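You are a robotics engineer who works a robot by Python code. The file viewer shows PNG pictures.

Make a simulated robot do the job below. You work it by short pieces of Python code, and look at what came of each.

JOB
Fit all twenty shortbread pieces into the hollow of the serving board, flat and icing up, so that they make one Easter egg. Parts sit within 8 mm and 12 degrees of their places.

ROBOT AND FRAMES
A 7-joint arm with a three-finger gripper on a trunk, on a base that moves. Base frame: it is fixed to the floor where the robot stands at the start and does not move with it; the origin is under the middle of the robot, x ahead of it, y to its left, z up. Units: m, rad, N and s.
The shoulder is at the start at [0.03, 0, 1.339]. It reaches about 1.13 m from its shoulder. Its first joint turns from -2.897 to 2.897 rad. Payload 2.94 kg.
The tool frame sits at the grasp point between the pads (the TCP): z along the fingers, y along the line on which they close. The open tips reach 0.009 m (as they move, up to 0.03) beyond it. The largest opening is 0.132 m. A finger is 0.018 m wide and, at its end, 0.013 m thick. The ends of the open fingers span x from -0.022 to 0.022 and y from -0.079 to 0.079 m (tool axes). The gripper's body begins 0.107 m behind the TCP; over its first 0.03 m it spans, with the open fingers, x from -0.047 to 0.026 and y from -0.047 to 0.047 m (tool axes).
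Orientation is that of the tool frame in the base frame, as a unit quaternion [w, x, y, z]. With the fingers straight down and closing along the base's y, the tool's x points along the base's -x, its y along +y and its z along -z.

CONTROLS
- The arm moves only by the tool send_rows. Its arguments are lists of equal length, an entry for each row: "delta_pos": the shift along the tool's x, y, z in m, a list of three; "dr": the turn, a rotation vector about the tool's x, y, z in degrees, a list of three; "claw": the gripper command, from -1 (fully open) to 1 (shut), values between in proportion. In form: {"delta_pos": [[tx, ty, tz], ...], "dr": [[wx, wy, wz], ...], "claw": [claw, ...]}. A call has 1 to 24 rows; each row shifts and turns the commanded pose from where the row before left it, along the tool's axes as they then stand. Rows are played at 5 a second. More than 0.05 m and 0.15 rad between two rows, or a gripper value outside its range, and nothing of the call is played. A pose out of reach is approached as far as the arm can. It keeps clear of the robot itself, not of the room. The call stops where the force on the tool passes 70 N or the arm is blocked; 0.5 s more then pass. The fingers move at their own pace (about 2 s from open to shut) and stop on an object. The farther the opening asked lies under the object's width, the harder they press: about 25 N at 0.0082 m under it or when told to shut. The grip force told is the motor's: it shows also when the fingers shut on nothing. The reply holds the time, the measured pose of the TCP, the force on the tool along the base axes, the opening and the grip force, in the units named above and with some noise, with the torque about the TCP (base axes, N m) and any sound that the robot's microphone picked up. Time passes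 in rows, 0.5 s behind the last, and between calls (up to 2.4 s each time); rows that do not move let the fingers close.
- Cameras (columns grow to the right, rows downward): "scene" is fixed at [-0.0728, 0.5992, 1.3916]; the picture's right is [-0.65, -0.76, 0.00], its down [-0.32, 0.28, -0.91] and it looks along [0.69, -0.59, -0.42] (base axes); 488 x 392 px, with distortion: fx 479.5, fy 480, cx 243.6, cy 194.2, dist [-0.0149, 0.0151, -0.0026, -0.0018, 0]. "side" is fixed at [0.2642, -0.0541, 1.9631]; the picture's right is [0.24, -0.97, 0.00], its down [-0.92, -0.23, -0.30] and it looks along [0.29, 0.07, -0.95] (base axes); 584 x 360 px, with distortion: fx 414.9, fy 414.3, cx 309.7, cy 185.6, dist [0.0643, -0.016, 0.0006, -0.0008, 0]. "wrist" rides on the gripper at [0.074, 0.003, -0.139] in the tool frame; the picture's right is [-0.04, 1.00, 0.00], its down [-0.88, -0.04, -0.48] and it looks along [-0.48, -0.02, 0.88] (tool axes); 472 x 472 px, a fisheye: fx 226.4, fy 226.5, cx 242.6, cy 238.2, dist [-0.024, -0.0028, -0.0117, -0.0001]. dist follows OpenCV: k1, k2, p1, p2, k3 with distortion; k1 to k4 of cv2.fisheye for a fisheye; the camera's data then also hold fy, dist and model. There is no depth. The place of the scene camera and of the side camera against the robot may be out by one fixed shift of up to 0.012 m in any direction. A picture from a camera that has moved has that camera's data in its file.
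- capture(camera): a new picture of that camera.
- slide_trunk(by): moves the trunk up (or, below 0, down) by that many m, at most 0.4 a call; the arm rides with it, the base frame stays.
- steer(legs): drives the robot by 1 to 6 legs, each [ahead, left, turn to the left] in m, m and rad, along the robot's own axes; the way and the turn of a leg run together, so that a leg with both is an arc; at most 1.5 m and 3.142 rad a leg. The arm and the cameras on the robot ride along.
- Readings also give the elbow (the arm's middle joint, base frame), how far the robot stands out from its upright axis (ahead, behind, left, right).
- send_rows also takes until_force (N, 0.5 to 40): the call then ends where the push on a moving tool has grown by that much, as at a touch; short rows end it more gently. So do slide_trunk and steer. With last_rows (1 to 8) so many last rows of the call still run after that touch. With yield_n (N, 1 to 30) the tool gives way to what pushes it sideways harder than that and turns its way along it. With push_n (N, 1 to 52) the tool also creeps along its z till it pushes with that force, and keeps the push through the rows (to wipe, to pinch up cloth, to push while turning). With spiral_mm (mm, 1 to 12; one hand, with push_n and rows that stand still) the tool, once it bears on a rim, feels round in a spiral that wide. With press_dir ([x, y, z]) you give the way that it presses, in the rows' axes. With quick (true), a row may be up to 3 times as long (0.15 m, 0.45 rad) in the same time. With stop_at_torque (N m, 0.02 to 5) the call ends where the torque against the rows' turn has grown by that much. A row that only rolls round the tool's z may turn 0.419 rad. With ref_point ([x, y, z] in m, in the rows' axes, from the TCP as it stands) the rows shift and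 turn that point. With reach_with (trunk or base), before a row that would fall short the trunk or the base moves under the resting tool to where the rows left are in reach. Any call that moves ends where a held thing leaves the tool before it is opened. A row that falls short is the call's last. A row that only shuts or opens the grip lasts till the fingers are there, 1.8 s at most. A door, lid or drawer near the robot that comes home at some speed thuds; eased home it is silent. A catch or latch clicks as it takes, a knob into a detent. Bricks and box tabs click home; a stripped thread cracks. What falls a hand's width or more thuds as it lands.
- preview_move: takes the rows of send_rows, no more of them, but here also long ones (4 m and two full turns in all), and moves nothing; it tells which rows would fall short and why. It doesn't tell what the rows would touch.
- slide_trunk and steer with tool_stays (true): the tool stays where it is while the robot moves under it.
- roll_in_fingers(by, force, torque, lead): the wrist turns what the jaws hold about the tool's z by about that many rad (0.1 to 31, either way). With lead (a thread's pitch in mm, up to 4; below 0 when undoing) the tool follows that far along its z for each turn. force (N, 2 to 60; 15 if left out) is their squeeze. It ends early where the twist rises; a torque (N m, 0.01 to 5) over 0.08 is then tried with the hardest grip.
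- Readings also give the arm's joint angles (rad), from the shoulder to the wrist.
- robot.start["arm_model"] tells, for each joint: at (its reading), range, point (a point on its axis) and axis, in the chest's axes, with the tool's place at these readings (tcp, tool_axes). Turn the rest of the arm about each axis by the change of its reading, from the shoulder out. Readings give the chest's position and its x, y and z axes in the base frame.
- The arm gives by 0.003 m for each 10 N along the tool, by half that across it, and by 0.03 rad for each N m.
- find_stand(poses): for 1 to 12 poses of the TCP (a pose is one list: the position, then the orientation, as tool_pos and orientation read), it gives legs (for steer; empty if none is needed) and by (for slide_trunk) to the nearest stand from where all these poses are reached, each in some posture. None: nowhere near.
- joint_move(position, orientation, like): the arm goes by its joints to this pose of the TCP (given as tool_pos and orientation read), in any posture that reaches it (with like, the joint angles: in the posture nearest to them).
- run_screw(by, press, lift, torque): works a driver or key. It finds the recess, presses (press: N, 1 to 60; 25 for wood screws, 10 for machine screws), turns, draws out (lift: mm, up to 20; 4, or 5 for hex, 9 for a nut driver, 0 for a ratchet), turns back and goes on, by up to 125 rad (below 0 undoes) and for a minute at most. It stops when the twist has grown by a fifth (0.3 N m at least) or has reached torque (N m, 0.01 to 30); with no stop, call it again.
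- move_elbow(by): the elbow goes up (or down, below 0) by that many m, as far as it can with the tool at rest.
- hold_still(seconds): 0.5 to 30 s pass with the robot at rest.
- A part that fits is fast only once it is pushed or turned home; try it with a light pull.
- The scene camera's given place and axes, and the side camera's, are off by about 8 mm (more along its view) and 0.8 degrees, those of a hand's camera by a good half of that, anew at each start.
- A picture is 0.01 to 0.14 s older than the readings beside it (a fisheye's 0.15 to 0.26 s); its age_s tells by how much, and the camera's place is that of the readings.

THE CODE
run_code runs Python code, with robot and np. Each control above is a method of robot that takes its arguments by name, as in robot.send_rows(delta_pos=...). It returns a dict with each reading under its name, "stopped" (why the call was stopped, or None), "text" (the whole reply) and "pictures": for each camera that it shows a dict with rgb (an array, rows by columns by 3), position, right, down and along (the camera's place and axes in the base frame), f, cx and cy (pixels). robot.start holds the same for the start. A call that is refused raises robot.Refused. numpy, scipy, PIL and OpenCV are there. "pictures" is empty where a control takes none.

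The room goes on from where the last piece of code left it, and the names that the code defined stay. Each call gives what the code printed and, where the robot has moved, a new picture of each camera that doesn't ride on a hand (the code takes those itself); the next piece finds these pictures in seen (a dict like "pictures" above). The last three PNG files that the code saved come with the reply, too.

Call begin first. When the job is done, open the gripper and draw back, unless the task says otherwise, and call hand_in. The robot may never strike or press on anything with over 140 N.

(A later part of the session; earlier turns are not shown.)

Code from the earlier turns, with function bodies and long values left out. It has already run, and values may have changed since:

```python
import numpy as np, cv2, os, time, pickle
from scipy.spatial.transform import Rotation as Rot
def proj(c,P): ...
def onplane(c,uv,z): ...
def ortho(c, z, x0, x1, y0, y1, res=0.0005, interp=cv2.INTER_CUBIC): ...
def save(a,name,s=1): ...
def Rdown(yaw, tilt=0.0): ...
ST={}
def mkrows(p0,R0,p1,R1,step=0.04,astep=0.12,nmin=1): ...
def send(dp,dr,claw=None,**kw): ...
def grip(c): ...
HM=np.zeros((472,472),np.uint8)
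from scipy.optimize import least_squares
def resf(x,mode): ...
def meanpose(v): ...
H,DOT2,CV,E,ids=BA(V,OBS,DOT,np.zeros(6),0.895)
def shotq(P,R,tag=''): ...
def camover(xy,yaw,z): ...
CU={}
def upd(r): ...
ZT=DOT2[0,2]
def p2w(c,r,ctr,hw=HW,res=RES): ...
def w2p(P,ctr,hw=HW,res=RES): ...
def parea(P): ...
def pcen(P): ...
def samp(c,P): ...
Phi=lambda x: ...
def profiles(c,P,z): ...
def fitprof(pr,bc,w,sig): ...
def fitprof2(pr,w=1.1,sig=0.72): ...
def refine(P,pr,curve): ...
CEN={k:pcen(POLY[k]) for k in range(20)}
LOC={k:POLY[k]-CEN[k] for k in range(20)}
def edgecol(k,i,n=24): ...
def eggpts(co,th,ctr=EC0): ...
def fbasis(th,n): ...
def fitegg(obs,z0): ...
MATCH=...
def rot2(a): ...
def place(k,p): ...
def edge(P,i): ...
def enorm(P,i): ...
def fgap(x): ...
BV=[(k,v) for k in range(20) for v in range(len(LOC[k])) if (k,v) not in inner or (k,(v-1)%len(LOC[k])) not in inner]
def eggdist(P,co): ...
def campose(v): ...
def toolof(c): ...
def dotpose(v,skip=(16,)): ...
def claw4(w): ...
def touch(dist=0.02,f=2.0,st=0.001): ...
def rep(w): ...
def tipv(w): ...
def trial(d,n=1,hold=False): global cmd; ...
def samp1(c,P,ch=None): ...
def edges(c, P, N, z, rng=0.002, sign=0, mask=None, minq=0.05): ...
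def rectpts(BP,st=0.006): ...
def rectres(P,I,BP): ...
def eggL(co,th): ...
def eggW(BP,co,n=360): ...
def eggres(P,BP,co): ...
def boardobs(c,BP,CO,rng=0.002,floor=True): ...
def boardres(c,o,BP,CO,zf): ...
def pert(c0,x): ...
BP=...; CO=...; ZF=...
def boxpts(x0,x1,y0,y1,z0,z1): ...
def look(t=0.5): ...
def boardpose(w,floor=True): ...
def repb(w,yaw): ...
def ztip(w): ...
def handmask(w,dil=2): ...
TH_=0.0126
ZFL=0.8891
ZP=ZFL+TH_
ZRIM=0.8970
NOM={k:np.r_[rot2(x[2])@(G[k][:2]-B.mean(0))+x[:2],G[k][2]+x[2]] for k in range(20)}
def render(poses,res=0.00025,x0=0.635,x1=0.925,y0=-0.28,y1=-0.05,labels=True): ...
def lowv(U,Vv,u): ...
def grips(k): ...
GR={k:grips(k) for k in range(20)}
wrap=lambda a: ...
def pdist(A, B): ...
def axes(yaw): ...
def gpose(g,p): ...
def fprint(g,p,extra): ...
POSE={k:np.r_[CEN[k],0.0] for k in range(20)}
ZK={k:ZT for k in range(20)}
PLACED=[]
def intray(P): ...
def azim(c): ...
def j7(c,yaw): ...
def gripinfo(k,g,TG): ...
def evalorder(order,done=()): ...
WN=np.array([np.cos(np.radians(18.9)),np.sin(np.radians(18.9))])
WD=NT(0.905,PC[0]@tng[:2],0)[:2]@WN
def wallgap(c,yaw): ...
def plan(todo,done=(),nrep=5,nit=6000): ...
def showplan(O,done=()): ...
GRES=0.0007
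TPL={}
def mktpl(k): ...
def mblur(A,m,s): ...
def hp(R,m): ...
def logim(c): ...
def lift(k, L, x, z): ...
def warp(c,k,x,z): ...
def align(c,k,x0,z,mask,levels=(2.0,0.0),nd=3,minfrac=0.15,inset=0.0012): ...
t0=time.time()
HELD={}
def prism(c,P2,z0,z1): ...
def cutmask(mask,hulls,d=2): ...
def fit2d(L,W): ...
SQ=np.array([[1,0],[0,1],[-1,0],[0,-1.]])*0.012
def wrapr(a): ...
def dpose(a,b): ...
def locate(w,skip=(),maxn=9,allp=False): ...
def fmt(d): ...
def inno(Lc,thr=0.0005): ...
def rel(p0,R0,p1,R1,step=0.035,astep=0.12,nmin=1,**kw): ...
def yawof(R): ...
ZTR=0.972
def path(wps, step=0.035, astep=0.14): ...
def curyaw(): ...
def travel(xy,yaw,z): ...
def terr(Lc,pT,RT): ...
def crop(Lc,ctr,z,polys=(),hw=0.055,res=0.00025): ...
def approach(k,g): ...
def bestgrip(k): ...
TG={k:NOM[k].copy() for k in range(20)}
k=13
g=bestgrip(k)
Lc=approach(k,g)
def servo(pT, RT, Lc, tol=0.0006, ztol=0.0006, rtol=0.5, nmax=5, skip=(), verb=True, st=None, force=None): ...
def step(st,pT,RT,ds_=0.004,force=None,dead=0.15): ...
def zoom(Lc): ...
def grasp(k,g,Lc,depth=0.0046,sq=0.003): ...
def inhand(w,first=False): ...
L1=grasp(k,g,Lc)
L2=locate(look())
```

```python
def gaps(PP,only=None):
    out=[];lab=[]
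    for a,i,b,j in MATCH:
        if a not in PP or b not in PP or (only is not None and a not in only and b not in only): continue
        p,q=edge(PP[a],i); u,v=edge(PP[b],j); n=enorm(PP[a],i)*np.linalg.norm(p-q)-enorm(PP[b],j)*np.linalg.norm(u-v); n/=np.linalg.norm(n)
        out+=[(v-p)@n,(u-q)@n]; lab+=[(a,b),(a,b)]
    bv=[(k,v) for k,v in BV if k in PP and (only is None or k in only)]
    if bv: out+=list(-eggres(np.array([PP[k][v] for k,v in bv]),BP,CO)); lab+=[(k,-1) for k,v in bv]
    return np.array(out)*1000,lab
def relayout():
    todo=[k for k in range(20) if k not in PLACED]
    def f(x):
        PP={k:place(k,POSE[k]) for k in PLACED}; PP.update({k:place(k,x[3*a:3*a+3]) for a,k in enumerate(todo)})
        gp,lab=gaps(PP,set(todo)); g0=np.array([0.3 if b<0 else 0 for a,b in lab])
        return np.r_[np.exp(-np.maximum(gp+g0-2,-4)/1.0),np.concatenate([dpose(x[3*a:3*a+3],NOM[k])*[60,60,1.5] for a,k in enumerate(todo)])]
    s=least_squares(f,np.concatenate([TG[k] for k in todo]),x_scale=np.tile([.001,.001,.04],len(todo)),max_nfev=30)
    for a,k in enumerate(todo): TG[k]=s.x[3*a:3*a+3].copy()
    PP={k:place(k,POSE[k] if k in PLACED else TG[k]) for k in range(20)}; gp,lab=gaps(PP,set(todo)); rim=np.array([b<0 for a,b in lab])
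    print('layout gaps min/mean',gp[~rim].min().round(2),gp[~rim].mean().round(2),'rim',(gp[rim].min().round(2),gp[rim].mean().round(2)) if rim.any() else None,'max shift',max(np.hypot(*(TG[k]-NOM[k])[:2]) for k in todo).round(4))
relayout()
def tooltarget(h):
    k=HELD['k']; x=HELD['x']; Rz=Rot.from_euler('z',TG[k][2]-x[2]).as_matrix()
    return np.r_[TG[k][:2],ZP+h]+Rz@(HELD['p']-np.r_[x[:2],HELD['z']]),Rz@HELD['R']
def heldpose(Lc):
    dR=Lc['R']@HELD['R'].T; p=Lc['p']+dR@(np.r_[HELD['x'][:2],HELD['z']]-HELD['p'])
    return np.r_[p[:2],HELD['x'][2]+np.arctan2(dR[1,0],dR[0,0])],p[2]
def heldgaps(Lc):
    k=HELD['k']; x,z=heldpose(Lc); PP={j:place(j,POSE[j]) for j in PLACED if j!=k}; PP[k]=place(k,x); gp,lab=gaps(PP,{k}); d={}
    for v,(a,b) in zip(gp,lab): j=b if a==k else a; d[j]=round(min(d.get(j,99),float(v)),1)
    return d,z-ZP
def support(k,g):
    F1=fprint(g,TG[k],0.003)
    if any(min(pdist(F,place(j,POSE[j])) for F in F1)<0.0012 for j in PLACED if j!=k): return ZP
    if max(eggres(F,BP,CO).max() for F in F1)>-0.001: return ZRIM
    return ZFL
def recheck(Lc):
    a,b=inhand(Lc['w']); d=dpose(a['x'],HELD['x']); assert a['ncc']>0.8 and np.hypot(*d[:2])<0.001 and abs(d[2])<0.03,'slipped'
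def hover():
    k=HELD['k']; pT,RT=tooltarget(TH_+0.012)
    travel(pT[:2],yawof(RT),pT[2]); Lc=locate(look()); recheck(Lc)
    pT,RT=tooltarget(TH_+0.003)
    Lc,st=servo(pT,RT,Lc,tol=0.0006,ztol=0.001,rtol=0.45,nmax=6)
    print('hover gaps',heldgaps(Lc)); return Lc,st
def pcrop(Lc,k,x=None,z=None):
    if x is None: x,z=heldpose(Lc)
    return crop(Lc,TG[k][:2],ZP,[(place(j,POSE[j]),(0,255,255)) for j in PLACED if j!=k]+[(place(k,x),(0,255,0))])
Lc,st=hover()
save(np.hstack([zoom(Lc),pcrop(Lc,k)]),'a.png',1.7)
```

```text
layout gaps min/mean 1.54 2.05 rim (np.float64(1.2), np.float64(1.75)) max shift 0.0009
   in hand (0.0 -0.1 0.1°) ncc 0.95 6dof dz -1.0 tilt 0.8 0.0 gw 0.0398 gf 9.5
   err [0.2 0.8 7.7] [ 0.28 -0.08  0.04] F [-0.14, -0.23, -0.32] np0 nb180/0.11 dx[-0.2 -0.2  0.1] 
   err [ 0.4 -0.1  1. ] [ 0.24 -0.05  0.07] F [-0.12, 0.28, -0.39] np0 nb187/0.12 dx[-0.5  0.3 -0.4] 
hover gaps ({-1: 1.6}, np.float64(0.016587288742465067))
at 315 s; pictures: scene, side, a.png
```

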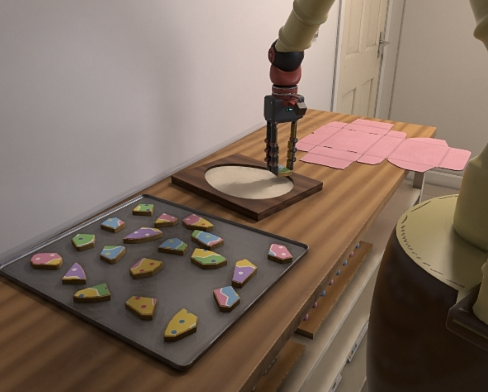

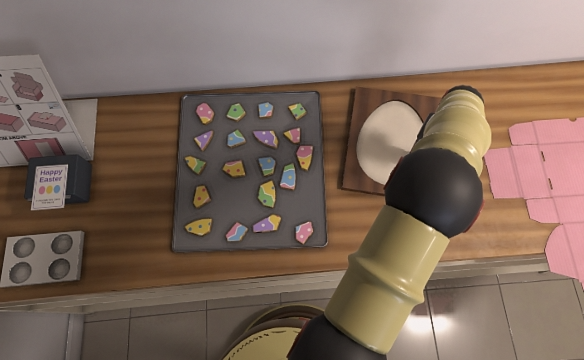

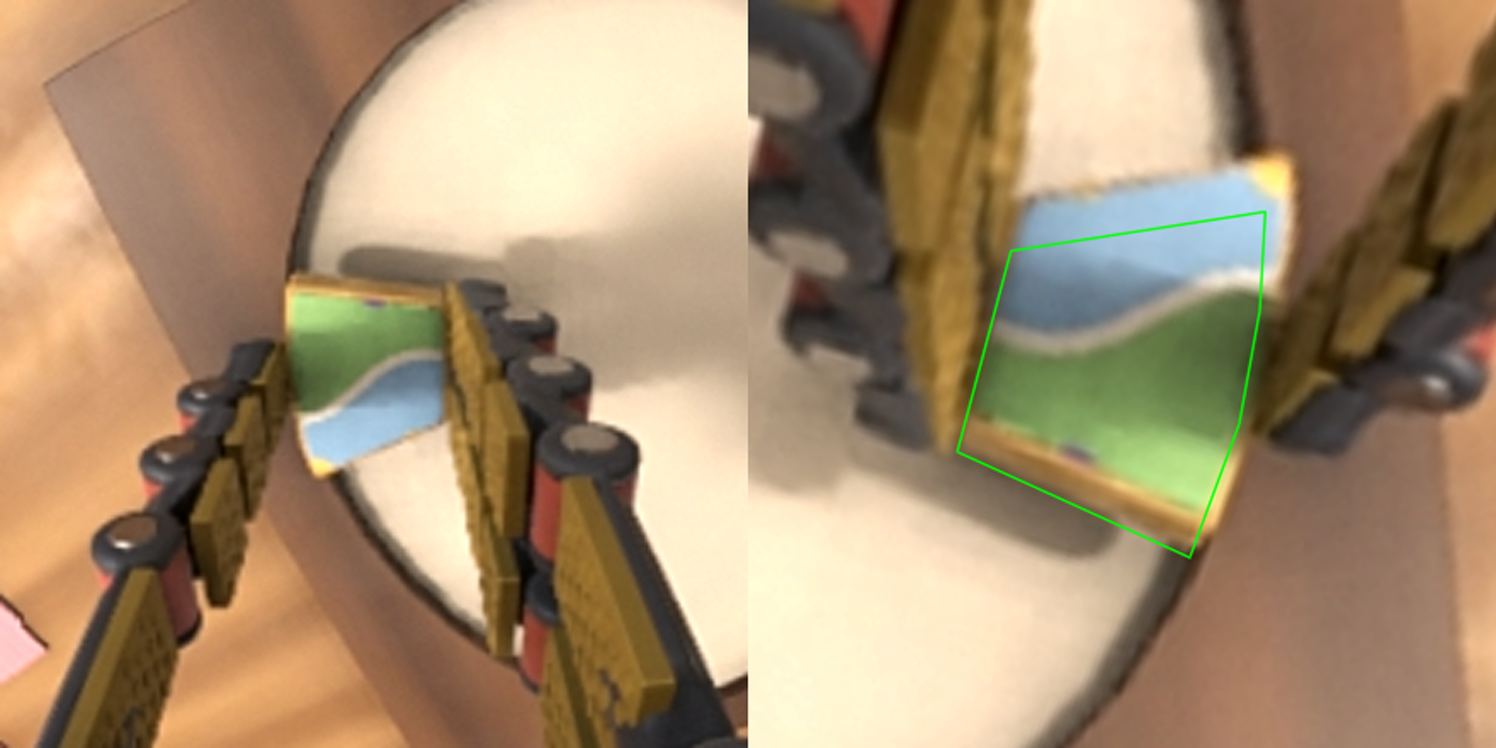

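```python
def lower(Lc,st,tol=0.00045):
    k=HELD['k']; sup=support(k,HELD['g']); h=max(0.0005,HELD['depth']-(ZP-sup)+0.0008)
    pT,RT=tooltarget(h+0.0007); r=step(st,pT,RT,0.0015,force=2.8)
    Lc=locate(look())
    if r['stopped']:
        print('TOUCHED on the way down',heldgaps(Lc),terr(Lc,pT,RT)); return Lc,False
    pT,RT=tooltarget(h+0.0003)
    Lc,st=servo(pT,RT,Lc,tol=tol,ztol=0.0006,rtol=0.6,nmax=7,st=st)
    recheck(Lc); print('support',sup,'h',round(h*1000,1),'gaps',heldgaps(Lc)); return Lc,True
def release(Lc):
    k=HELD['k']; x,z=heldpose(Lc); grip(claw4(HELD['g']['w']+0.0045))
    POSE[k]=x; ZK[k]=ZP
    if k not in PLACED: PLACED.append(k)
    HELD.clear(); upd(robot.hold_still(seconds=0.5))
    send([[0,0,-0.002]]*4+[[0,0,-0.006]]*3,[[0,0,0]]*7)
    L2=locate(look(),skip=(k,),allp=True); a=L2['ME'].get(k)
    print('released',k,'vs held',fmt(dpose(a['x'],x)),'vs target',fmt(dpose(a['x'],TG[k])),round(float(a['ncc']),2),round(a['frac'],2),inno(L2))
    POSE[k]=a['x'].copy(); return L2
def survey(xy=(0.765,-0.165),yaw=0,z=0.965):
    if ST['p'][2]<0.955: send([[0,0,-0.02]],[[0,0,0]])
    P,R=camover(xy,yaw,z); travel(P[:2],yaw,z); return locate(look(),allp=True)
def flat(Lc,k):
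    b=align(Lc['c'],k,Lc['ME'][k]['x'],ZK[k],Lc['mask'],levels=(0.0,),nd=6); return 'dz %.1f tilt %.1f %.1f'%(b['x'][3]*1000,*np.degrees(b['x'][4:]))
Lc,ok_=lower(Lc,st); assert ok_
L2=release(Lc); print(flat(L2,k))
L3=survey(POSE[k][:2],0,0.95); print(inno(L3,0),flat(L3,k))
save(np.hstack([pcrop(Lc,k),pcrop(L2,k,POSE[k]),pcrop(L3,k,POSE[k])]),'a.png',1.3)
```

```text
err [-0.4 -0.7  1.8] [-0.41  0.03  0.07] F [0.08, -0.06, 0.21] np0 nb170/0.10 dx[-0.7 -0.5 -0.2] 
   err [-0.5  0.8  0.1] [ 0.3   0.07 -0.42] F [0.1, -0.16, -0.39] np0 nb168/0.11 dx[-0.6 -0.3 -0.7] 
   err [0.2 0.5 0.5] [-0.36  0.19  0.08] F [0.17, 0.02, -0.05] np0 nb165/0.11 dx[-0.5  0.3 -0.3] 
   err [-0.3  0.4  0.4] [ 0.06 -0.14  0.11] F [0.18, 0.06, -0.28] np0 nb166/0.09 dx[ 0.1  0.3 -0. ] 
   err [-0.3  0.4  0.5] [ 0.06 -0.14  0.1 ] F [0.09, -0.08, 0.16] np0 nb165/0.10 dx[0.1 0.4 0. ] 
   err [-0.3  0.5  0.5] [ 0.06 -0.14  0.1 ] F [0.09, -0.08, 0.23] np0 nb165/0.09 dx[0.1 0.4 0. ] 
   err [ 0.   0.5 -0.3] [ 0.07 -0.1   0.07] F [-0.34, 0.06, -0.15] np0 nb164/0.11 dx[-1.  -0.  -0.5] 
   err [ 0.3 -0.3 -0.2] [ 0.09 -0.09  0.07] F [-0.11, -0.55, -0.14] np0 nb164/0.11 dx[-0.2  0.  -0.5] 
   in hand (0.0 -0.0 0.1°) ncc 0.95 6dof dz -1.7 tilt 1.4 0.3 gw 0.0398 gf 9.6
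support 0.897 h 0.6 gaps ({-1: 1.5}, np.float64(0.0007281316616819522))
released 13 vs held (0.3 -0.4 0.2°) vs target (0.6 -0.7 0.2°) 0.96 1.0 np1 nb188/0.12 dx[-0.1 -0.5 -0.1] 13:(0.3 -0.4 0.2°) ncc0.96 f1.0
dz -1.3 tilt 1.4 0.9
np1 nb174/0.11 dx[0.4 0.  0.7] 13:(-0.2 0.1 0.3°) ncc0.99 f1.0 dz 0.5 tilt 2.2 -0.4
Traceback (most recent call last):
  File "code42", line 28, in <module>
    save(np.hstack([pcrop(Lc,k),pcrop(L2,k,POSE[k]),pcrop(L3,k,POSE[k])]),'a.png',1.3)
                    ~~~~~^^^^^^
  File "code41", line 46, in pcrop
    if x is None: x,z=heldpose(Lc)
                      ~~~~~~~~^^^^
  File "code41", line 26, in heldpose
    dR=Lc['R']@HELD['R'].T; p=Lc['p']+dR@(np.r_[HELD['x'][:2],HELD['z']]-HELD['p'])
               ~~~~^^^^^
KeyError: 'R'
at 330 s; pictures: scene, side
```

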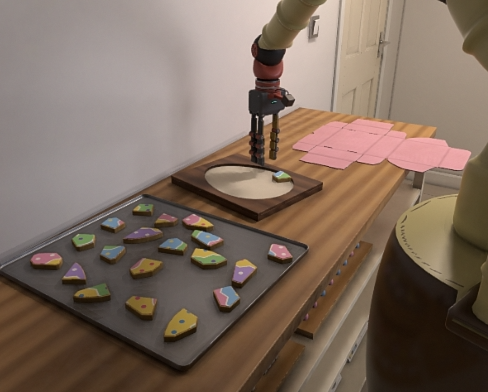

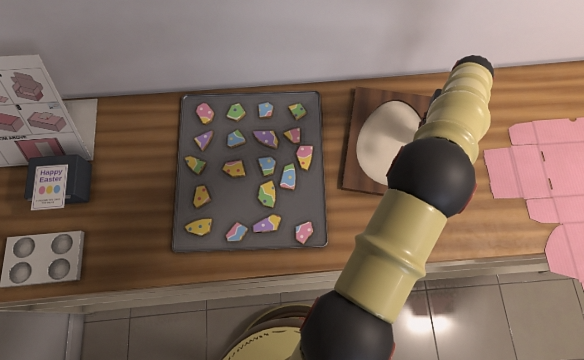

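```python
def servo(pT,RT,Lc,tol=0.0006,ztol=0.0006,rtol=0.5,nmax=5,skip=(),verb=False,st=None,force=None):
    if st is None: st={}
    hist=[]
    for it in range(nmax+1):
        e,r=terr(Lc,pT,RT); tip=Lc['p']+Lc['R'][:,2]*0.033
        if 'p' not in st: st.update(p=Lc['p'].copy(),R=Lc['R'].copy(),n=1)
        elif st.get('new'):
            st['n']=min(st['n']+1,3); t=st['p']+st['R'][:,2]*0.033; t=t+(tip-t)/st['n']
            st['R']=Rot.from_rotvec(Rot.from_matrix(Lc['R']@st['R'].T).as_rotvec()/2).as_matrix()@st['R']; st['p']=t-st['R'][:,2]*0.033
        st['new']=False; hist.append(np.round(e*1000,1).tolist())
        if (np.hypot(*e[:2])<tol*(1+0.08*it) and abs(e[2])<ztol*(1+0.08*it) and np.abs(r).max()<rtol) or it==nmax: break
        step(st,pT,RT,force=force,dead=rtol*0.6); Lc=locate(look(),skip=skip)
    print('   servo',hist[0],'->',hist[-1],'n',len(hist),'rot',np.round(r,2),'F',ST['r'].get('mean force'),inno(Lc))
    return Lc,st
def overview(Lc,res=0.0004):
    x0,x1,y0,y1=0.635,0.925,-0.28,-0.05
    im=(ortho(Lc['c'],ZP,x0,x1,y0,y1,res)*1.2).clip(0,255).astype(np.uint8)
    return im
POSE[13]=L3['ME'][13]['x'].copy()
save(np.hstack([pcrop(L2,k,POSE[k]),pcrop(L3,k,POSE[k])]),'a.png',1.5)
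print(gaps({13:place(13,POSE[13])}))
```

```text
(array([1.31600469, 1.26385808, 1.20277364, 1.20915702]), [(13, -1), (13, -1), (13, -1), (13, -1)])
at 330 s; pictures: a.png
```

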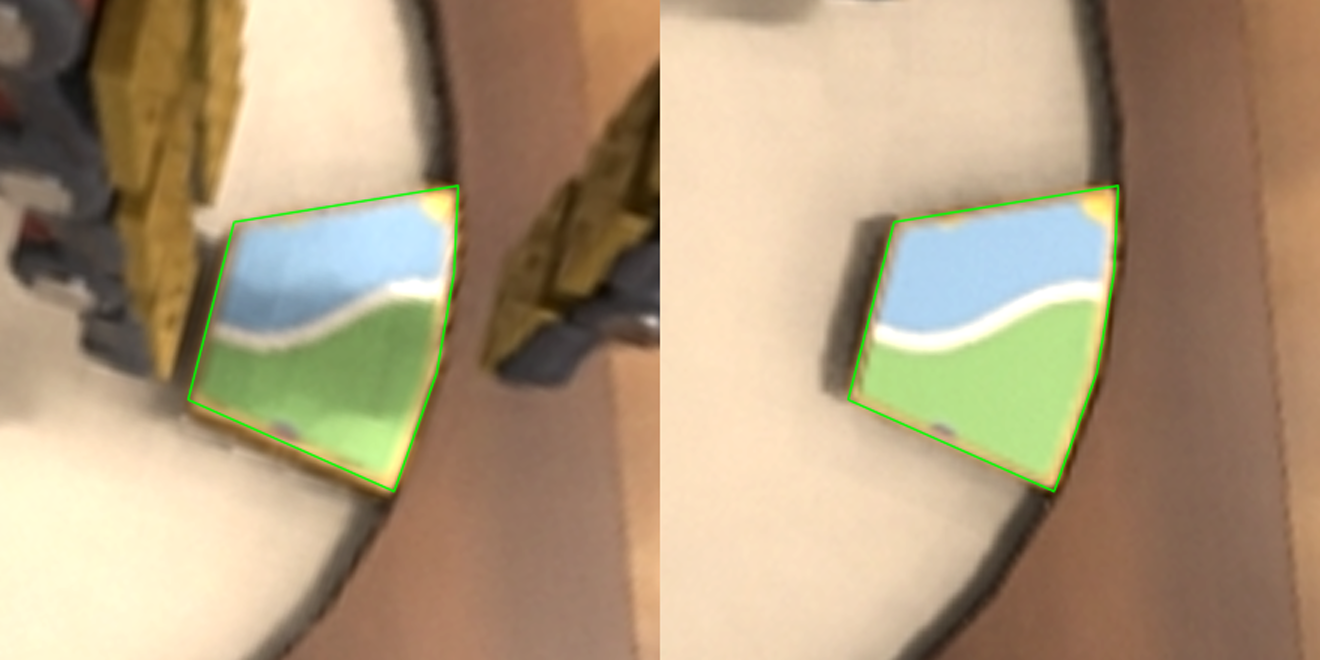

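```python
PICS=[]
def pick(k,g=None,depth=0.0046):
    relayout()
    if g is None: g=bestgrip(k)
    print('PICK',k,g['e'],'w',round(g['w'],4),'j',round(g['j0']),round(g['j1']))
    Lc=approach(k,g); a=Lc['ME'].get(k); ST['Lc']=Lc
    assert a is not None and a['ncc']>0.85,'piece not where expected'
    for j,b in Lc['ME'].items():
        assert j==k or b['frac']<0.5 or np.linalg.norm(POSE[j][:2]-POSE[k][:2])>0.11 or (b['ncc']>0.75 and np.hypot(*dpose(b['x'],POSE[j])[:2])<0.002),'neighbour %d moved'%j
    L1=grasp(k,g,Lc,depth); ST['Lc']=L1
    send([[0,0,-0.003]]*3+[[0,0,-0.006]]*2,[[0,0,0]]*5); L2=locate(look()); ST['Lc']=L2; recheck(L2)
    return L2
def fullsurvey(new=(),yaw=None):
    if ST['p'][2]<0.955: send([[0,0,-0.02]],[[0,0,0]])
    if yaw is None: yaw=90 if curyaw()>-10 else -90
    P,R=camover((0.78,-0.167),yaw,0.972); ST['claw']=-0.8 
    travel(P[:2],yaw,0.972); grip(-0.8); Lc=locate(look(),skip=new,allp=True); ST['Lc']=Lc
    print('survey',inno(Lc))
    for j in PLACED:
        a=Lc['ME'].get(j)
        if a is None or a['ncc']<0.85 or a['frac']<0.5: print('  not well seen',j); continue
        d=dpose(a['x'],POSE[j]); POSE[j]=POSE[j]+d*(1 if np.hypot(*d[:2])>0.0006 or abs(d[2])>0.025 else 0.6 if j in new else 0.3)
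    return Lc
def put():
    k=HELD['k']; Lc,st=hover(); ST['Lc']=Lc; ST['st']=st
    gp,_=heldgaps(Lc); assert not gp or min(gp.values())>0.5,'tight'
    assert Lc['bres']<0.3,'board moved?'
    Lc,ok_=lower(Lc,st); ST['Lc']=Lc; assert ok_,'touched'
    t1=pcrop(Lc,k); L2=release(Lc); ST['Lc']=L2; t2=pcrop(L2,k,POSE[k])
    L3=fullsurvey((k,)); 
    gp,lab=gaps({j:place(j,POSE[j]) for j in PLACED},{k})
    print('DONE',k,'vs target',fmt(dpose(POSE[k],TG[k])),flat(L3,k),'min gap',gp.min().round(1) if len(gp) else None)
    ov=overview(L3); save(np.hstack([cv2.resize(np.vstack([t1,t2]),(ov.shape[0]//2,ov.shape[0]),interpolation=cv2.INTER_AREA),ov]),'a.png',1.3)
    pickle.dump((POSE,ZK,PLACED,TG),open('state.pkl','wb'))
pick(9); put()
```

```text
layout gaps min/mean 1.55 2.07 rim (np.float64(1.12), np.float64(1.76)) max shift 0.0011
PICK 9 (2, 3) w 0.0511 j -38 122
approach 9 np9 nb0/0.00 dx[ 0.  -0.2 -0.3]  | piece ('(0.1 -0.1 -0.1°)', np.float32(0.99), np.float64(1.0))
   servo [-2.2, -4.5, 7.8] -> [-0.3, 1.0, 0.2] n 2 rot [ 0.04 -0.06  0.33] F [0.06, 0.14, 0.13] np9 nb0/0.00 dx[ 1.  -0.1  0.2] 
   servo [0.4, 1.0, 0.3] -> [0.4, 1.0, 0.3] n 1 rot [ 0.03 -0.   -0.14] F [0.14, -0.05, -0.23] np9 nb0/0.00 dx[0.4 0.4 0.5] 
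closed: gw 0.0518 want 0.0511 force 8.3 F [-0.08, -0.15, 0.21] piece moved (-0.2 0.2 0.0°) 0.99 0.98
depth 4.1
   in hand (0.0 0.0 0.0°) ncc 0.99 6dof dz -0.3 tilt 0.6 0.1 gw 0.0518 gf 8.3
   in hand (-0.0 -0.0 0.0°) ncc 0.99 6dof dz -0.0 tilt 0.4 -0.1 gw 0.0518 gf 8.7
   in hand (-0.0 0.2 0.1°) ncc 0.95 6dof dz -5.3 tilt 3.5 3.0 gw 0.0518 gf 8.9
   servo [0.2, -0.1, 9.7] -> [-0.3, 0.2, -0.2] n 4 rot [ 0.2  -0.26  0.11] F [0.26, 0.22, -0.35] np0 nb147/0.13 dx[-0.2  0.6  0.3] 
hover gaps ({}, np.float64(0.015443985194943277))
   servo [-0.1, 0.2, 0.7] -> [-0.3, 0.2, -0.2] n 2 rot [-0.19  0.18  0.12] F [-0.17, -0.06, -0.01] np0 nb145/0.13 dx[-0.   0.3 -0.3] 
   in hand (-0.0 0.2 0.1°) ncc 0.95 6dof dz -5.3 tilt 3.4 3.1 gw 0.0518 gf 8.9
support 0.8891 h 0.5 gaps ({}, np.float64(0.0005984900575018992))
released 9 vs held (-0.3 -0.2 -0.5°) vs target (-0.6 0.1 -0.4°) 0.96 1.0 np2 nb160/0.14 dx[ 0.3 -0.2 -0.1] 
survey np2 nb266/0.12 dx[ 0.4  0.2 -0. ] 
DONE 9 vs target (-0.4 0.2 -0.4°) dz -1.5 tilt 1.1 -3.0 min gap None
at 366 s; pictures: scene, side, a.png
```

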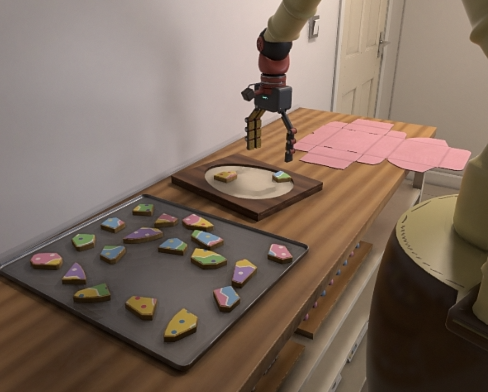

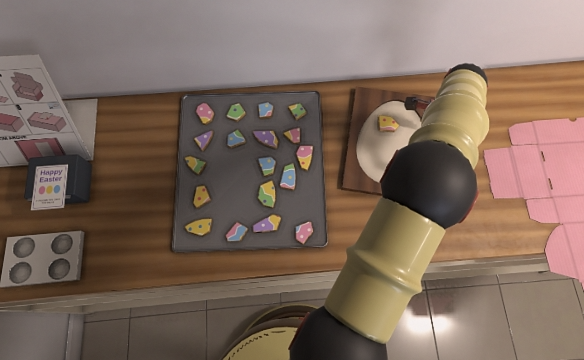

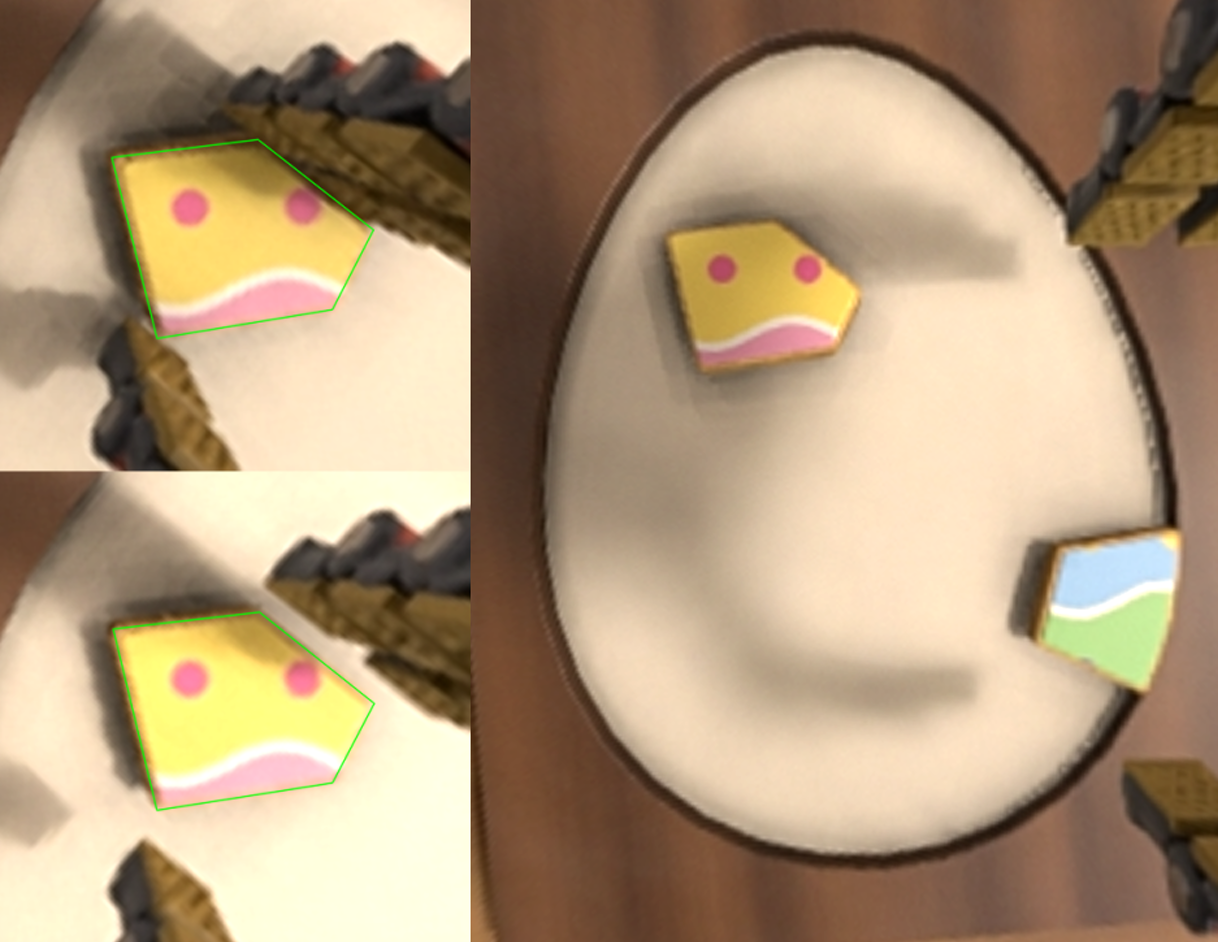

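```python
pick(14); put()
```

```text
layout gaps min/mean 1.56 2.07 rim (np.float64(1.12), np.float64(1.77)) max shift 0.0012
PICK 14 (6, 7) w 0.0459 j 19 140
approach 14 np8 nb0/0.00 dx[ 0.3 -0.2 -0.5]  | piece ('(-0.0 -0.4 0.0°)', np.float32(0.98), np.float64(1.0))
   servo [2.6, 0.3, 5.2] -> [0.6, 0.5, 0.9] n 2 rot [ 0.38 -0.12  0.09] F [0.09, 0.14, -0.33] np8 nb0/0.00 dx[ 0.3 -0.3 -0.4] 
   servo [0.3, -0.3, -0.0] -> [0.3, -0.3, -0.0] n 1 rot [ 0.38 -0.09  0.08] F [-0.08, 0.04, 0.06] np8 nb0/0.00 dx[-0.6  0.3 -0.3] 
closed: gw 0.0456 want 0.0459 force 7.3 F [0.07, -0.21, -0.41] piece moved (-0.5 -0.6 -0.6°) 0.97 0.98
depth 4.2
   in hand (0.0 -0.0 -0.0°) ncc 0.97 6dof dz -0.5 tilt -0.2 0.6 gw 0.0456 gf 7.3
   in hand (0.0 -0.0 -0.0°) ncc 0.97 6dof dz -0.5 tilt -0.2 0.7 gw 0.0456 gf 7.6
   in hand (-0.0 0.0 0.1°) ncc 0.96 6dof dz -0.9 tilt 0.1 0.4 gw 0.0456 gf 7.1
   servo [-1.7, -0.5, 11.3] -> [0.1, -0.3, -0.1] n 3 rot [ 0.09 -0.   -0.03] F [0.09, 0.01, -0.19] np4 nb137/0.13 dx[-0.4  0.7  0.4] 
hover gaps ({-1: 1.6}, np.float64(0.015517375627925323))
   servo [-0.7, -1.0, 2.3] -> [-0.1, -0.3, 0.5] n 2 rot [ 0.09  0.04 -0.03] F [-0.16, -0.32, -0.75] np4 nb129/0.14 dx[-0.9 -0.1 -0. ] 
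   in hand (-0.0 0.0 0.1°) ncc 0.96 6dof dz -1.1 tilt 0.2 0.3 gw 0.0456 gf 6.5
support 0.897 h 0.5 gaps ({-1: 1.4}, np.float64(0.0012789420176437805))
released 14 vs held (-0.2 0.3 -0.2°) vs target (-0.3 0.0 -0.3°) 0.95 1.0 np6 nb148/0.13 dx[-0.2  0.8 -0.1] 
survey np3 nb236/0.12 dx[ 0.  -0.  -0.2] 
DONE 14 vs target (-0.4 -0.1 -0.2°) dz -0.2 tilt 1.2 -1.9 min gap 1.0
at 399 s; pictures: scene, side, a.png
```

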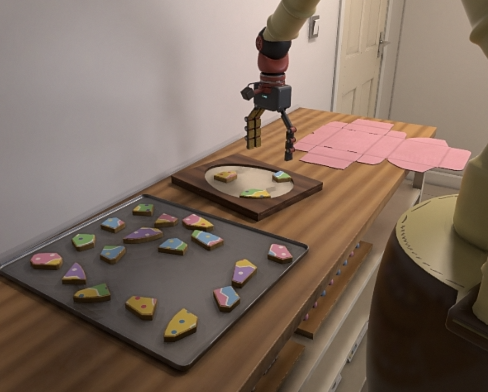

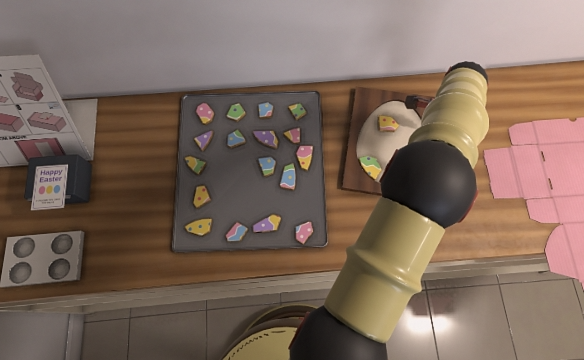

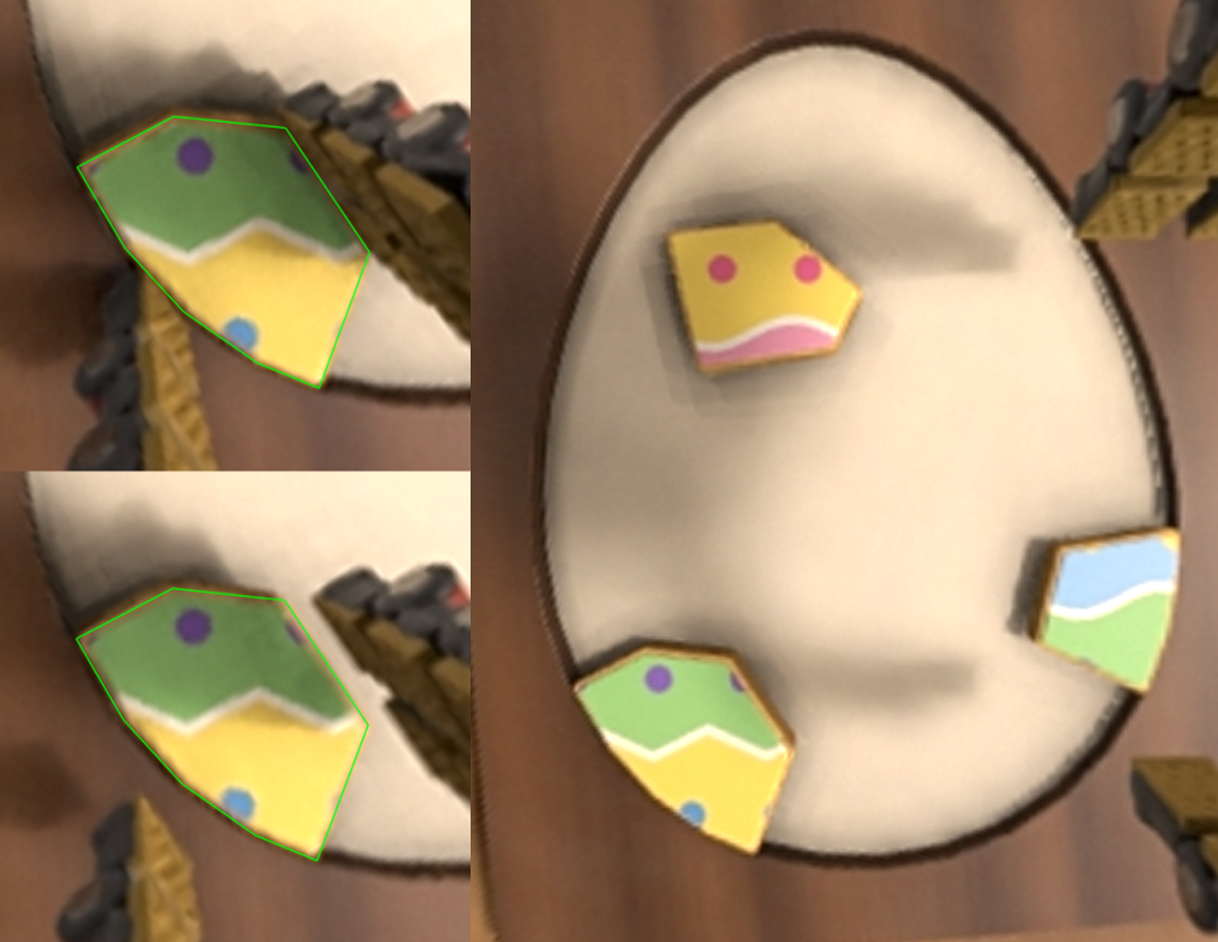

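```python
pick(8); put()
```

```text
layout gaps min/mean 1.57 2.08 rim (np.float64(1.13), np.float64(1.79)) max shift 0.0014
PICK 8 (0, 1) w 0.0358 j 139 4
approach 8 np4 nb0/0.00 dx[ 0.1 -0.2 -0. ]  | piece ('(-0.2 0.1 -0.1°)', np.float32(0.96), np.float64(1.0))
   servo [-4.0, 0.7, 6.2] -> [0.3, -0.2, -0.7] n 2 rot [-0.15  0.15  0.05] F [-0.27, 0.0, 0.08] np4 nb0/0.00 dx[0.  0.1 0. ] 
   servo [-0.2, -1.6, -0.1] -> [-0.6, -0.6, -0.2] n 3 rot [-0.04  0.11  0.06] F [-0.13, 0.29, 0.16] np4 nb0/0.00 dx[-0.9  0.1 -0.1] 
closed: gw 0.036 want 0.0358 force 7.1 F [0.06, 0.24, -0.24] piece moved (-0.1 -0.5 0.5°) 0.97 0.95
depth 4.5
   in hand (0.0 -0.0 0.0°) ncc 0.97 6dof dz -2.1 tilt 0.3 -1.1 gw 0.036 gf 7.1
   in hand (0.0 -0.0 -0.0°) ncc 0.97 6dof dz -1.5 tilt 0.2 -0.5 gw 0.036 gf 6.5
   in hand (-0.1 0.0 -0.2°) ncc 0.95 6dof dz -1.4 tilt -0.4 -0.5 gw 0.036 gf 7.1
   servo [2.5, 1.0, 10.6] -> [-0.1, 0.5, 0.4] n 2 rot [ 0.03 -0.17  0.13] F [-0.12, 0.09, -0.51] np2 nb88/0.11 dx[-0.2 -0.6  0. ] 
hover gaps ({13: 2.1, -1: 1.8}, np.float64(0.01598438283157677))
   servo [-0.5, 0.4, 0.8] -> [-0.3, -0.0, -0.1] n 2 rot [ 0.1  -0.18  0.15] F [-0.15, 0.19, 0.14] np2 nb84/0.13 dx[-0.2  0.3 -0.2] 
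   in hand (-0.1 0.0 -0.3°) ncc 0.96 6dof dz -1.4 tilt -0.4 -0.2 gw 0.036 gf 7.3
support 0.897 h 0.6 gaps ({13: 2.1, -1: 1.4}, np.float64(0.0008469226007264963))
released 8 vs held (0.4 -0.6 -0.4°) vs target (0.1 -0.6 -0.3°) 0.96 1.0 np4 nb99/0.12 dx[-0.1  0.   0.2] 8:(0.4 -0.6 -0.4°) ncc0.96 f1.0 9:(0.5 -0.4 2.1°) ncc0.92 f0.4
survey np4 nb227/0.12 dx[-0.3  0.2 -0.2] 
DONE 8 vs target (-0.0 -0.6 -0.3°) dz -2.0 tilt -1.8 1.4 min gap 1.0
at 433 s; pictures: scene, side, a.png
```

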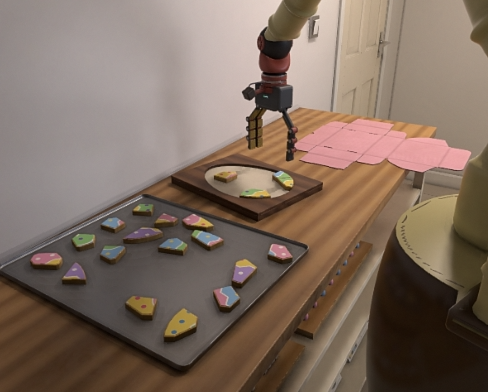

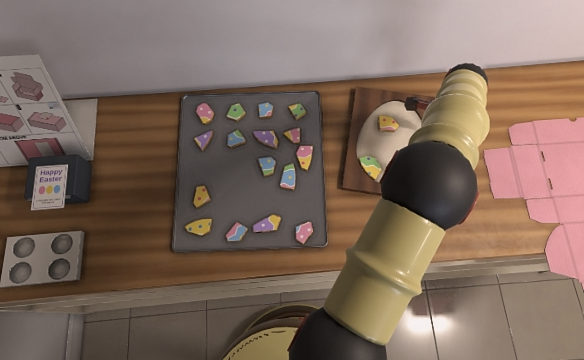

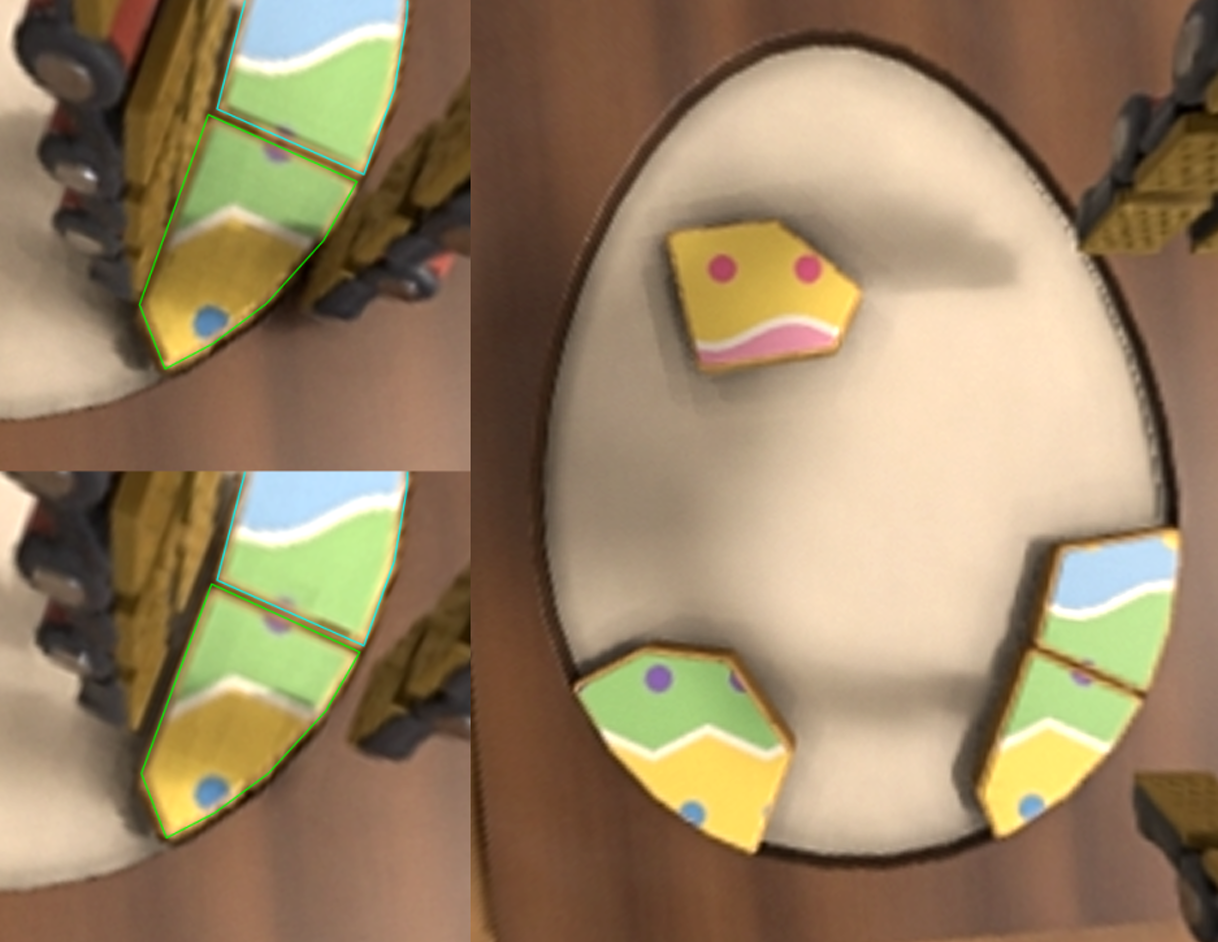

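```python
def tooltarget(h):
    k=HELD['k']; x=HELD['x']; Rz=Rot.from_euler('z',TG[k][2]-x[2]).as_matrix(); R=Rz@HELD['R']
    return np.r_[TG[k][:2],ZP+h]+Rz@(HELD['p']-np.r_[x[:2],HELD['z']])+0.0002*R[:,1],R
pick(16); put()
```

```text
layout gaps min/mean 1.57 2.11 rim (np.float64(1.12), np.float64(1.79)) max shift 0.0014
PICK 16 (6, 7) w 0.043 j 107 -101
approach 16 np3 nb0/0.00 dx[ 0.1 -0.1  0.7]  | piece ('(0.3 -0.1 -0.1°)', np.float32(0.98), np.float64(1.0))
   servo [-1.0, 3.5, 5.4] -> [-0.6, -0.4, 0.8] n 3 rot [-0.08 -0.1   0.01] F [-0.24, -0.04, 0.17] np3 nb0/0.00 dx[ 0.  -0.3  0.2] 
   servo [1.4, -1.4, 1.5] -> [0.8, -0.2, 0.2] n 2 rot [ 0.03 -0.11 -0.01] F [0.05, -0.28, 0.04] np3 nb0/0.00 dx[-0.1  0.2  0.6] 
closed: gw 0.0435 want 0.043 force 9.2 F [-0.47, 0.03, 2.48] piece moved (0.5 0.3 -0.1°) 0.98 0.99
depth 3.8
   in hand (0.0 -0.0 -0.0°) ncc 0.98 6dof dz -2.6 tilt -1.2 -1.6 gw 0.0435 gf 9.2
   in hand (0.0 -0.0 0.0°) ncc 0.98 6dof dz -2.3 tilt -1.3 -1.5 gw 0.0435 gf 9.2
   in hand (0.1 0.0 0.3°) ncc 0.98 6dof dz 0.2 tilt 1.4 2.8 gw 0.0435 gf 9.3
   servo [1.7, -0.5, 9.9] -> [-0.0, 0.1, -0.2] n 4 rot [-0.08 -0.13 -0.1 ] F [0.04, 0.01, -0.47] np4 nb95/0.11 dx[ 0.6  1.1 -0.2] 
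hover gaps ({14: 1.8, 8: 2.6, -1: 1.3}, np.float64(0.015419718249478187))
   servo [-1.1, 0.7, 0.2] -> [0.2, 0.4, 0.1] n 4 rot [-0.11 -0.17 -0.09] F [-0.06, 0.35, -0.07] np3 nb84/0.10 dx[0.2 0.6 0.4] 
   in hand (0.1 0.1 0.3°) ncc 0.98 6dof dz 0.0 tilt 1.1 2.6 gw 0.0435 gf 9.9
support 0.897 h 0.5 gaps ({14: 1.3, 8: 2.8, -1: 1.6}, np.float64(0.0008966026730554688))
released 16 vs held (-0.6 -0.2 0.6°) vs target (-0.6 0.2 0.5°) 0.98 1.0 np5 nb115/0.12 dx[-0.1  0.2 -0.7] 16:(-0.6 -0.2 0.6°) ncc0.98 f1.0
survey np6 nb224/0.13 dx[ 0.2 -0.   0.3] 
DONE 16 vs target (-0.8 0.3 0.4°) dz -0.5 tilt -0.0 0.1 min gap 0.7
at 472 s; pictures: scene, side, a.png
```

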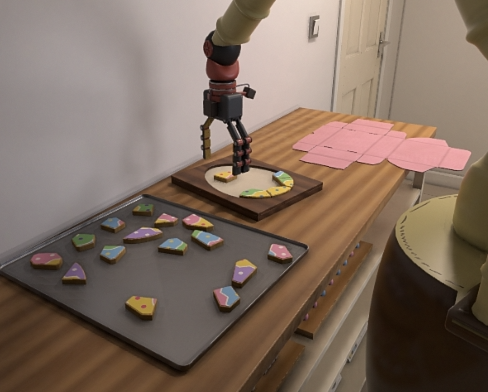

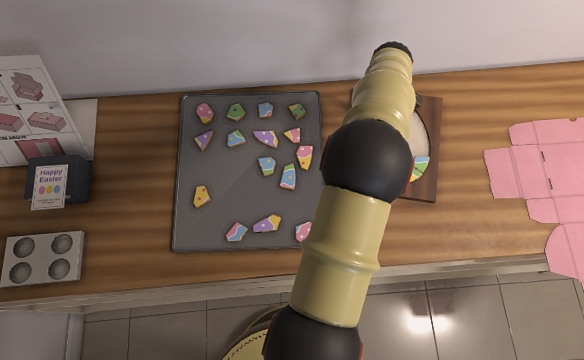

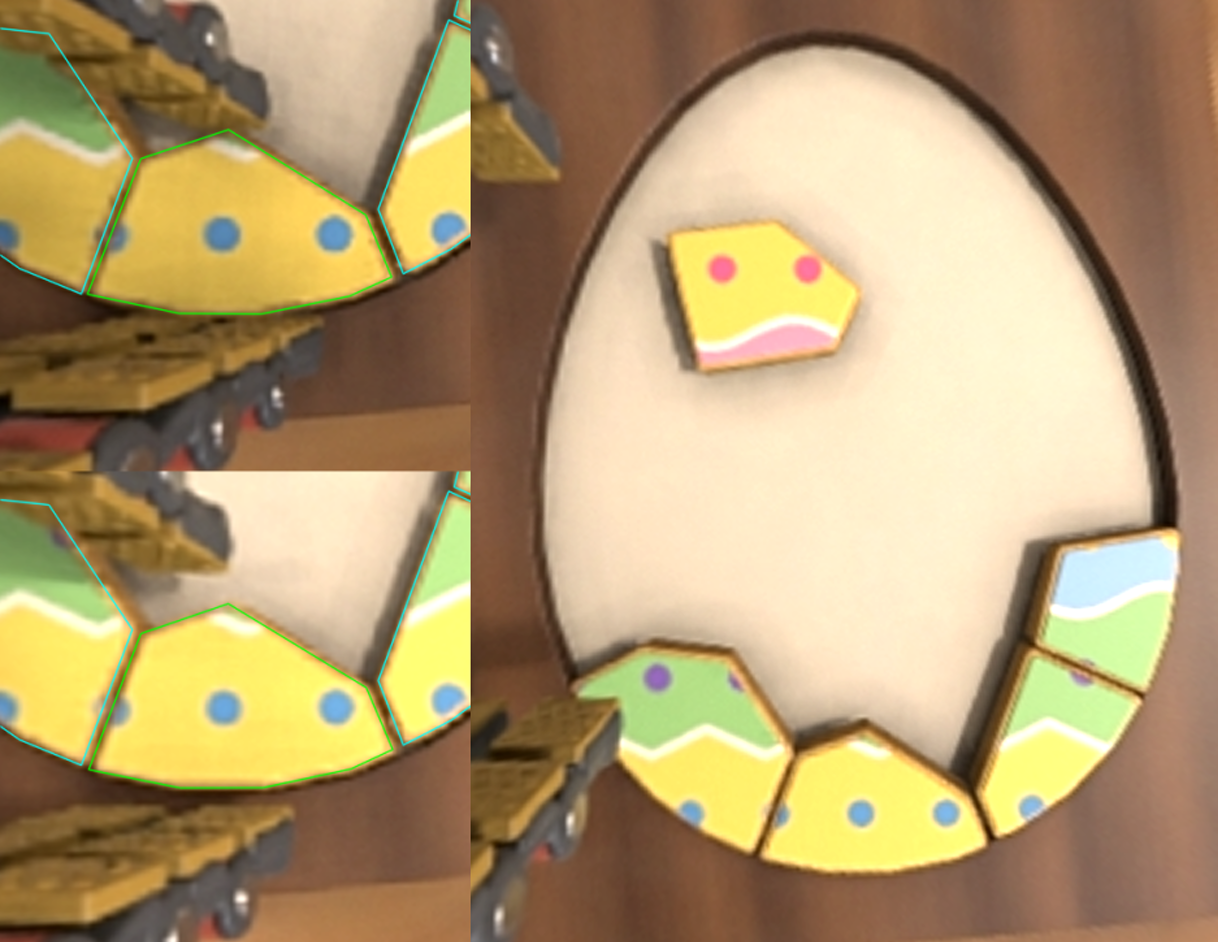

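```python
def tooltarget(h):
    k=HELD['k']; x=HELD['x']; Rz=Rot.from_euler('z',TG[k][2]-x[2]).as_matrix(); R=Rz@HELD['R']
    return np.r_[TG[k][:2],ZP+h]+Rz@(HELD['p']-np.r_[x[:2],HELD['z']]),R
pick(7); put()
```

```text
layout gaps min/mean 1.6 2.13 rim (np.float64(1.17), np.float64(1.81)) max shift 0.0013
PICK 7 (2, 3) w 0.0463 j -47 26
approach 7 np5 nb78/0.21 dx[0.3 0.4 0.2]  | piece ('(-0.0 0.1 0.1°)', np.float32(0.98), np.float64(1.0))
   servo [0.5, -0.5, 8.7] -> [0.7, -0.6, -0.1] n 2 rot [ 0.15 -0.02 -0.15] F [-0.23, 0.18, 0.16] np5 nb74/0.24 dx[-0.2  0.2  0.9] 
   servo [-0.4, -0.4, -1.4] -> [0.6, -0.0, -0.3] n 2 rot [ 0.12  0.01 -0.13] F [0.43, 0.02, -0.22] np5 nb66/0.28 dx[-0.3  0.  -0. ] 
closed: gw 0.0459 want 0.0463 force 6.5 F [0.16, -0.05, -0.3] piece moved (0.7 -0.4 -0.0°) 0.98 0.94
depth 4.8
   in hand (0.0 -0.0 0.0°) ncc 0.98 6dof dz 0.7 tilt -0.8 -0.3 gw 0.0459 gf 6.5
   in hand (-0.0 -0.0 -0.0°) ncc 0.98 6dof dz 0.6 tilt -0.8 -0.4 gw 0.0459 gf 6.2
   in hand (0.2 0.0 -0.0°) ncc 0.94 6dof dz 0.4 tilt -1.4 1.7 gw 0.0459 gf 6.8
   servo [-2.3, -0.8, 10.6] -> [0.5, -0.3, -0.3] n 3 rot [-0.01  0.   -0.25] F [0.21, -0.17, 0.18] np5 nb168/0.14 dx[ 0.1 -0.1  0.4] 
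hover gaps ({-1: 0.6}, np.float64(0.01529064669904201))
   servo [0.1, 1.2, -0.4] -> [0.1, 0.3, -0.5] n 2 rot [ 0.03  0.05 -0.26] F [-0.06, -0.15, -0.15] np5 nb160/0.13 dx[-1.3  0.1  0.7] 
   in hand (0.2 0.1 -0.0°) ncc 0.95 6dof dz 0.6 tilt -1.4 1.1 gw 0.0459 gf 5.9
support 0.897 h 0.9 gaps ({-1: 1.4}, np.float64(0.0006997495943733556))
released 7 vs held (0.2 -0.6 0.1°) vs target (0.3 -0.3 -0.2°) 0.96 1.0 np6 nb177/0.14 dx[-1.  -0.6  0.2] 7:(0.2 -0.6 0.1°) ncc0.96 f1.0
survey np6 nb210/0.12 dx[-0.7 -0.3  0.5] 
DONE 7 vs target (0.4 -0.2 -0.1°) dz -0.0 tilt 0.1 0.2 min gap 0.8
at 502 s; pictures: scene, side, a.png
```

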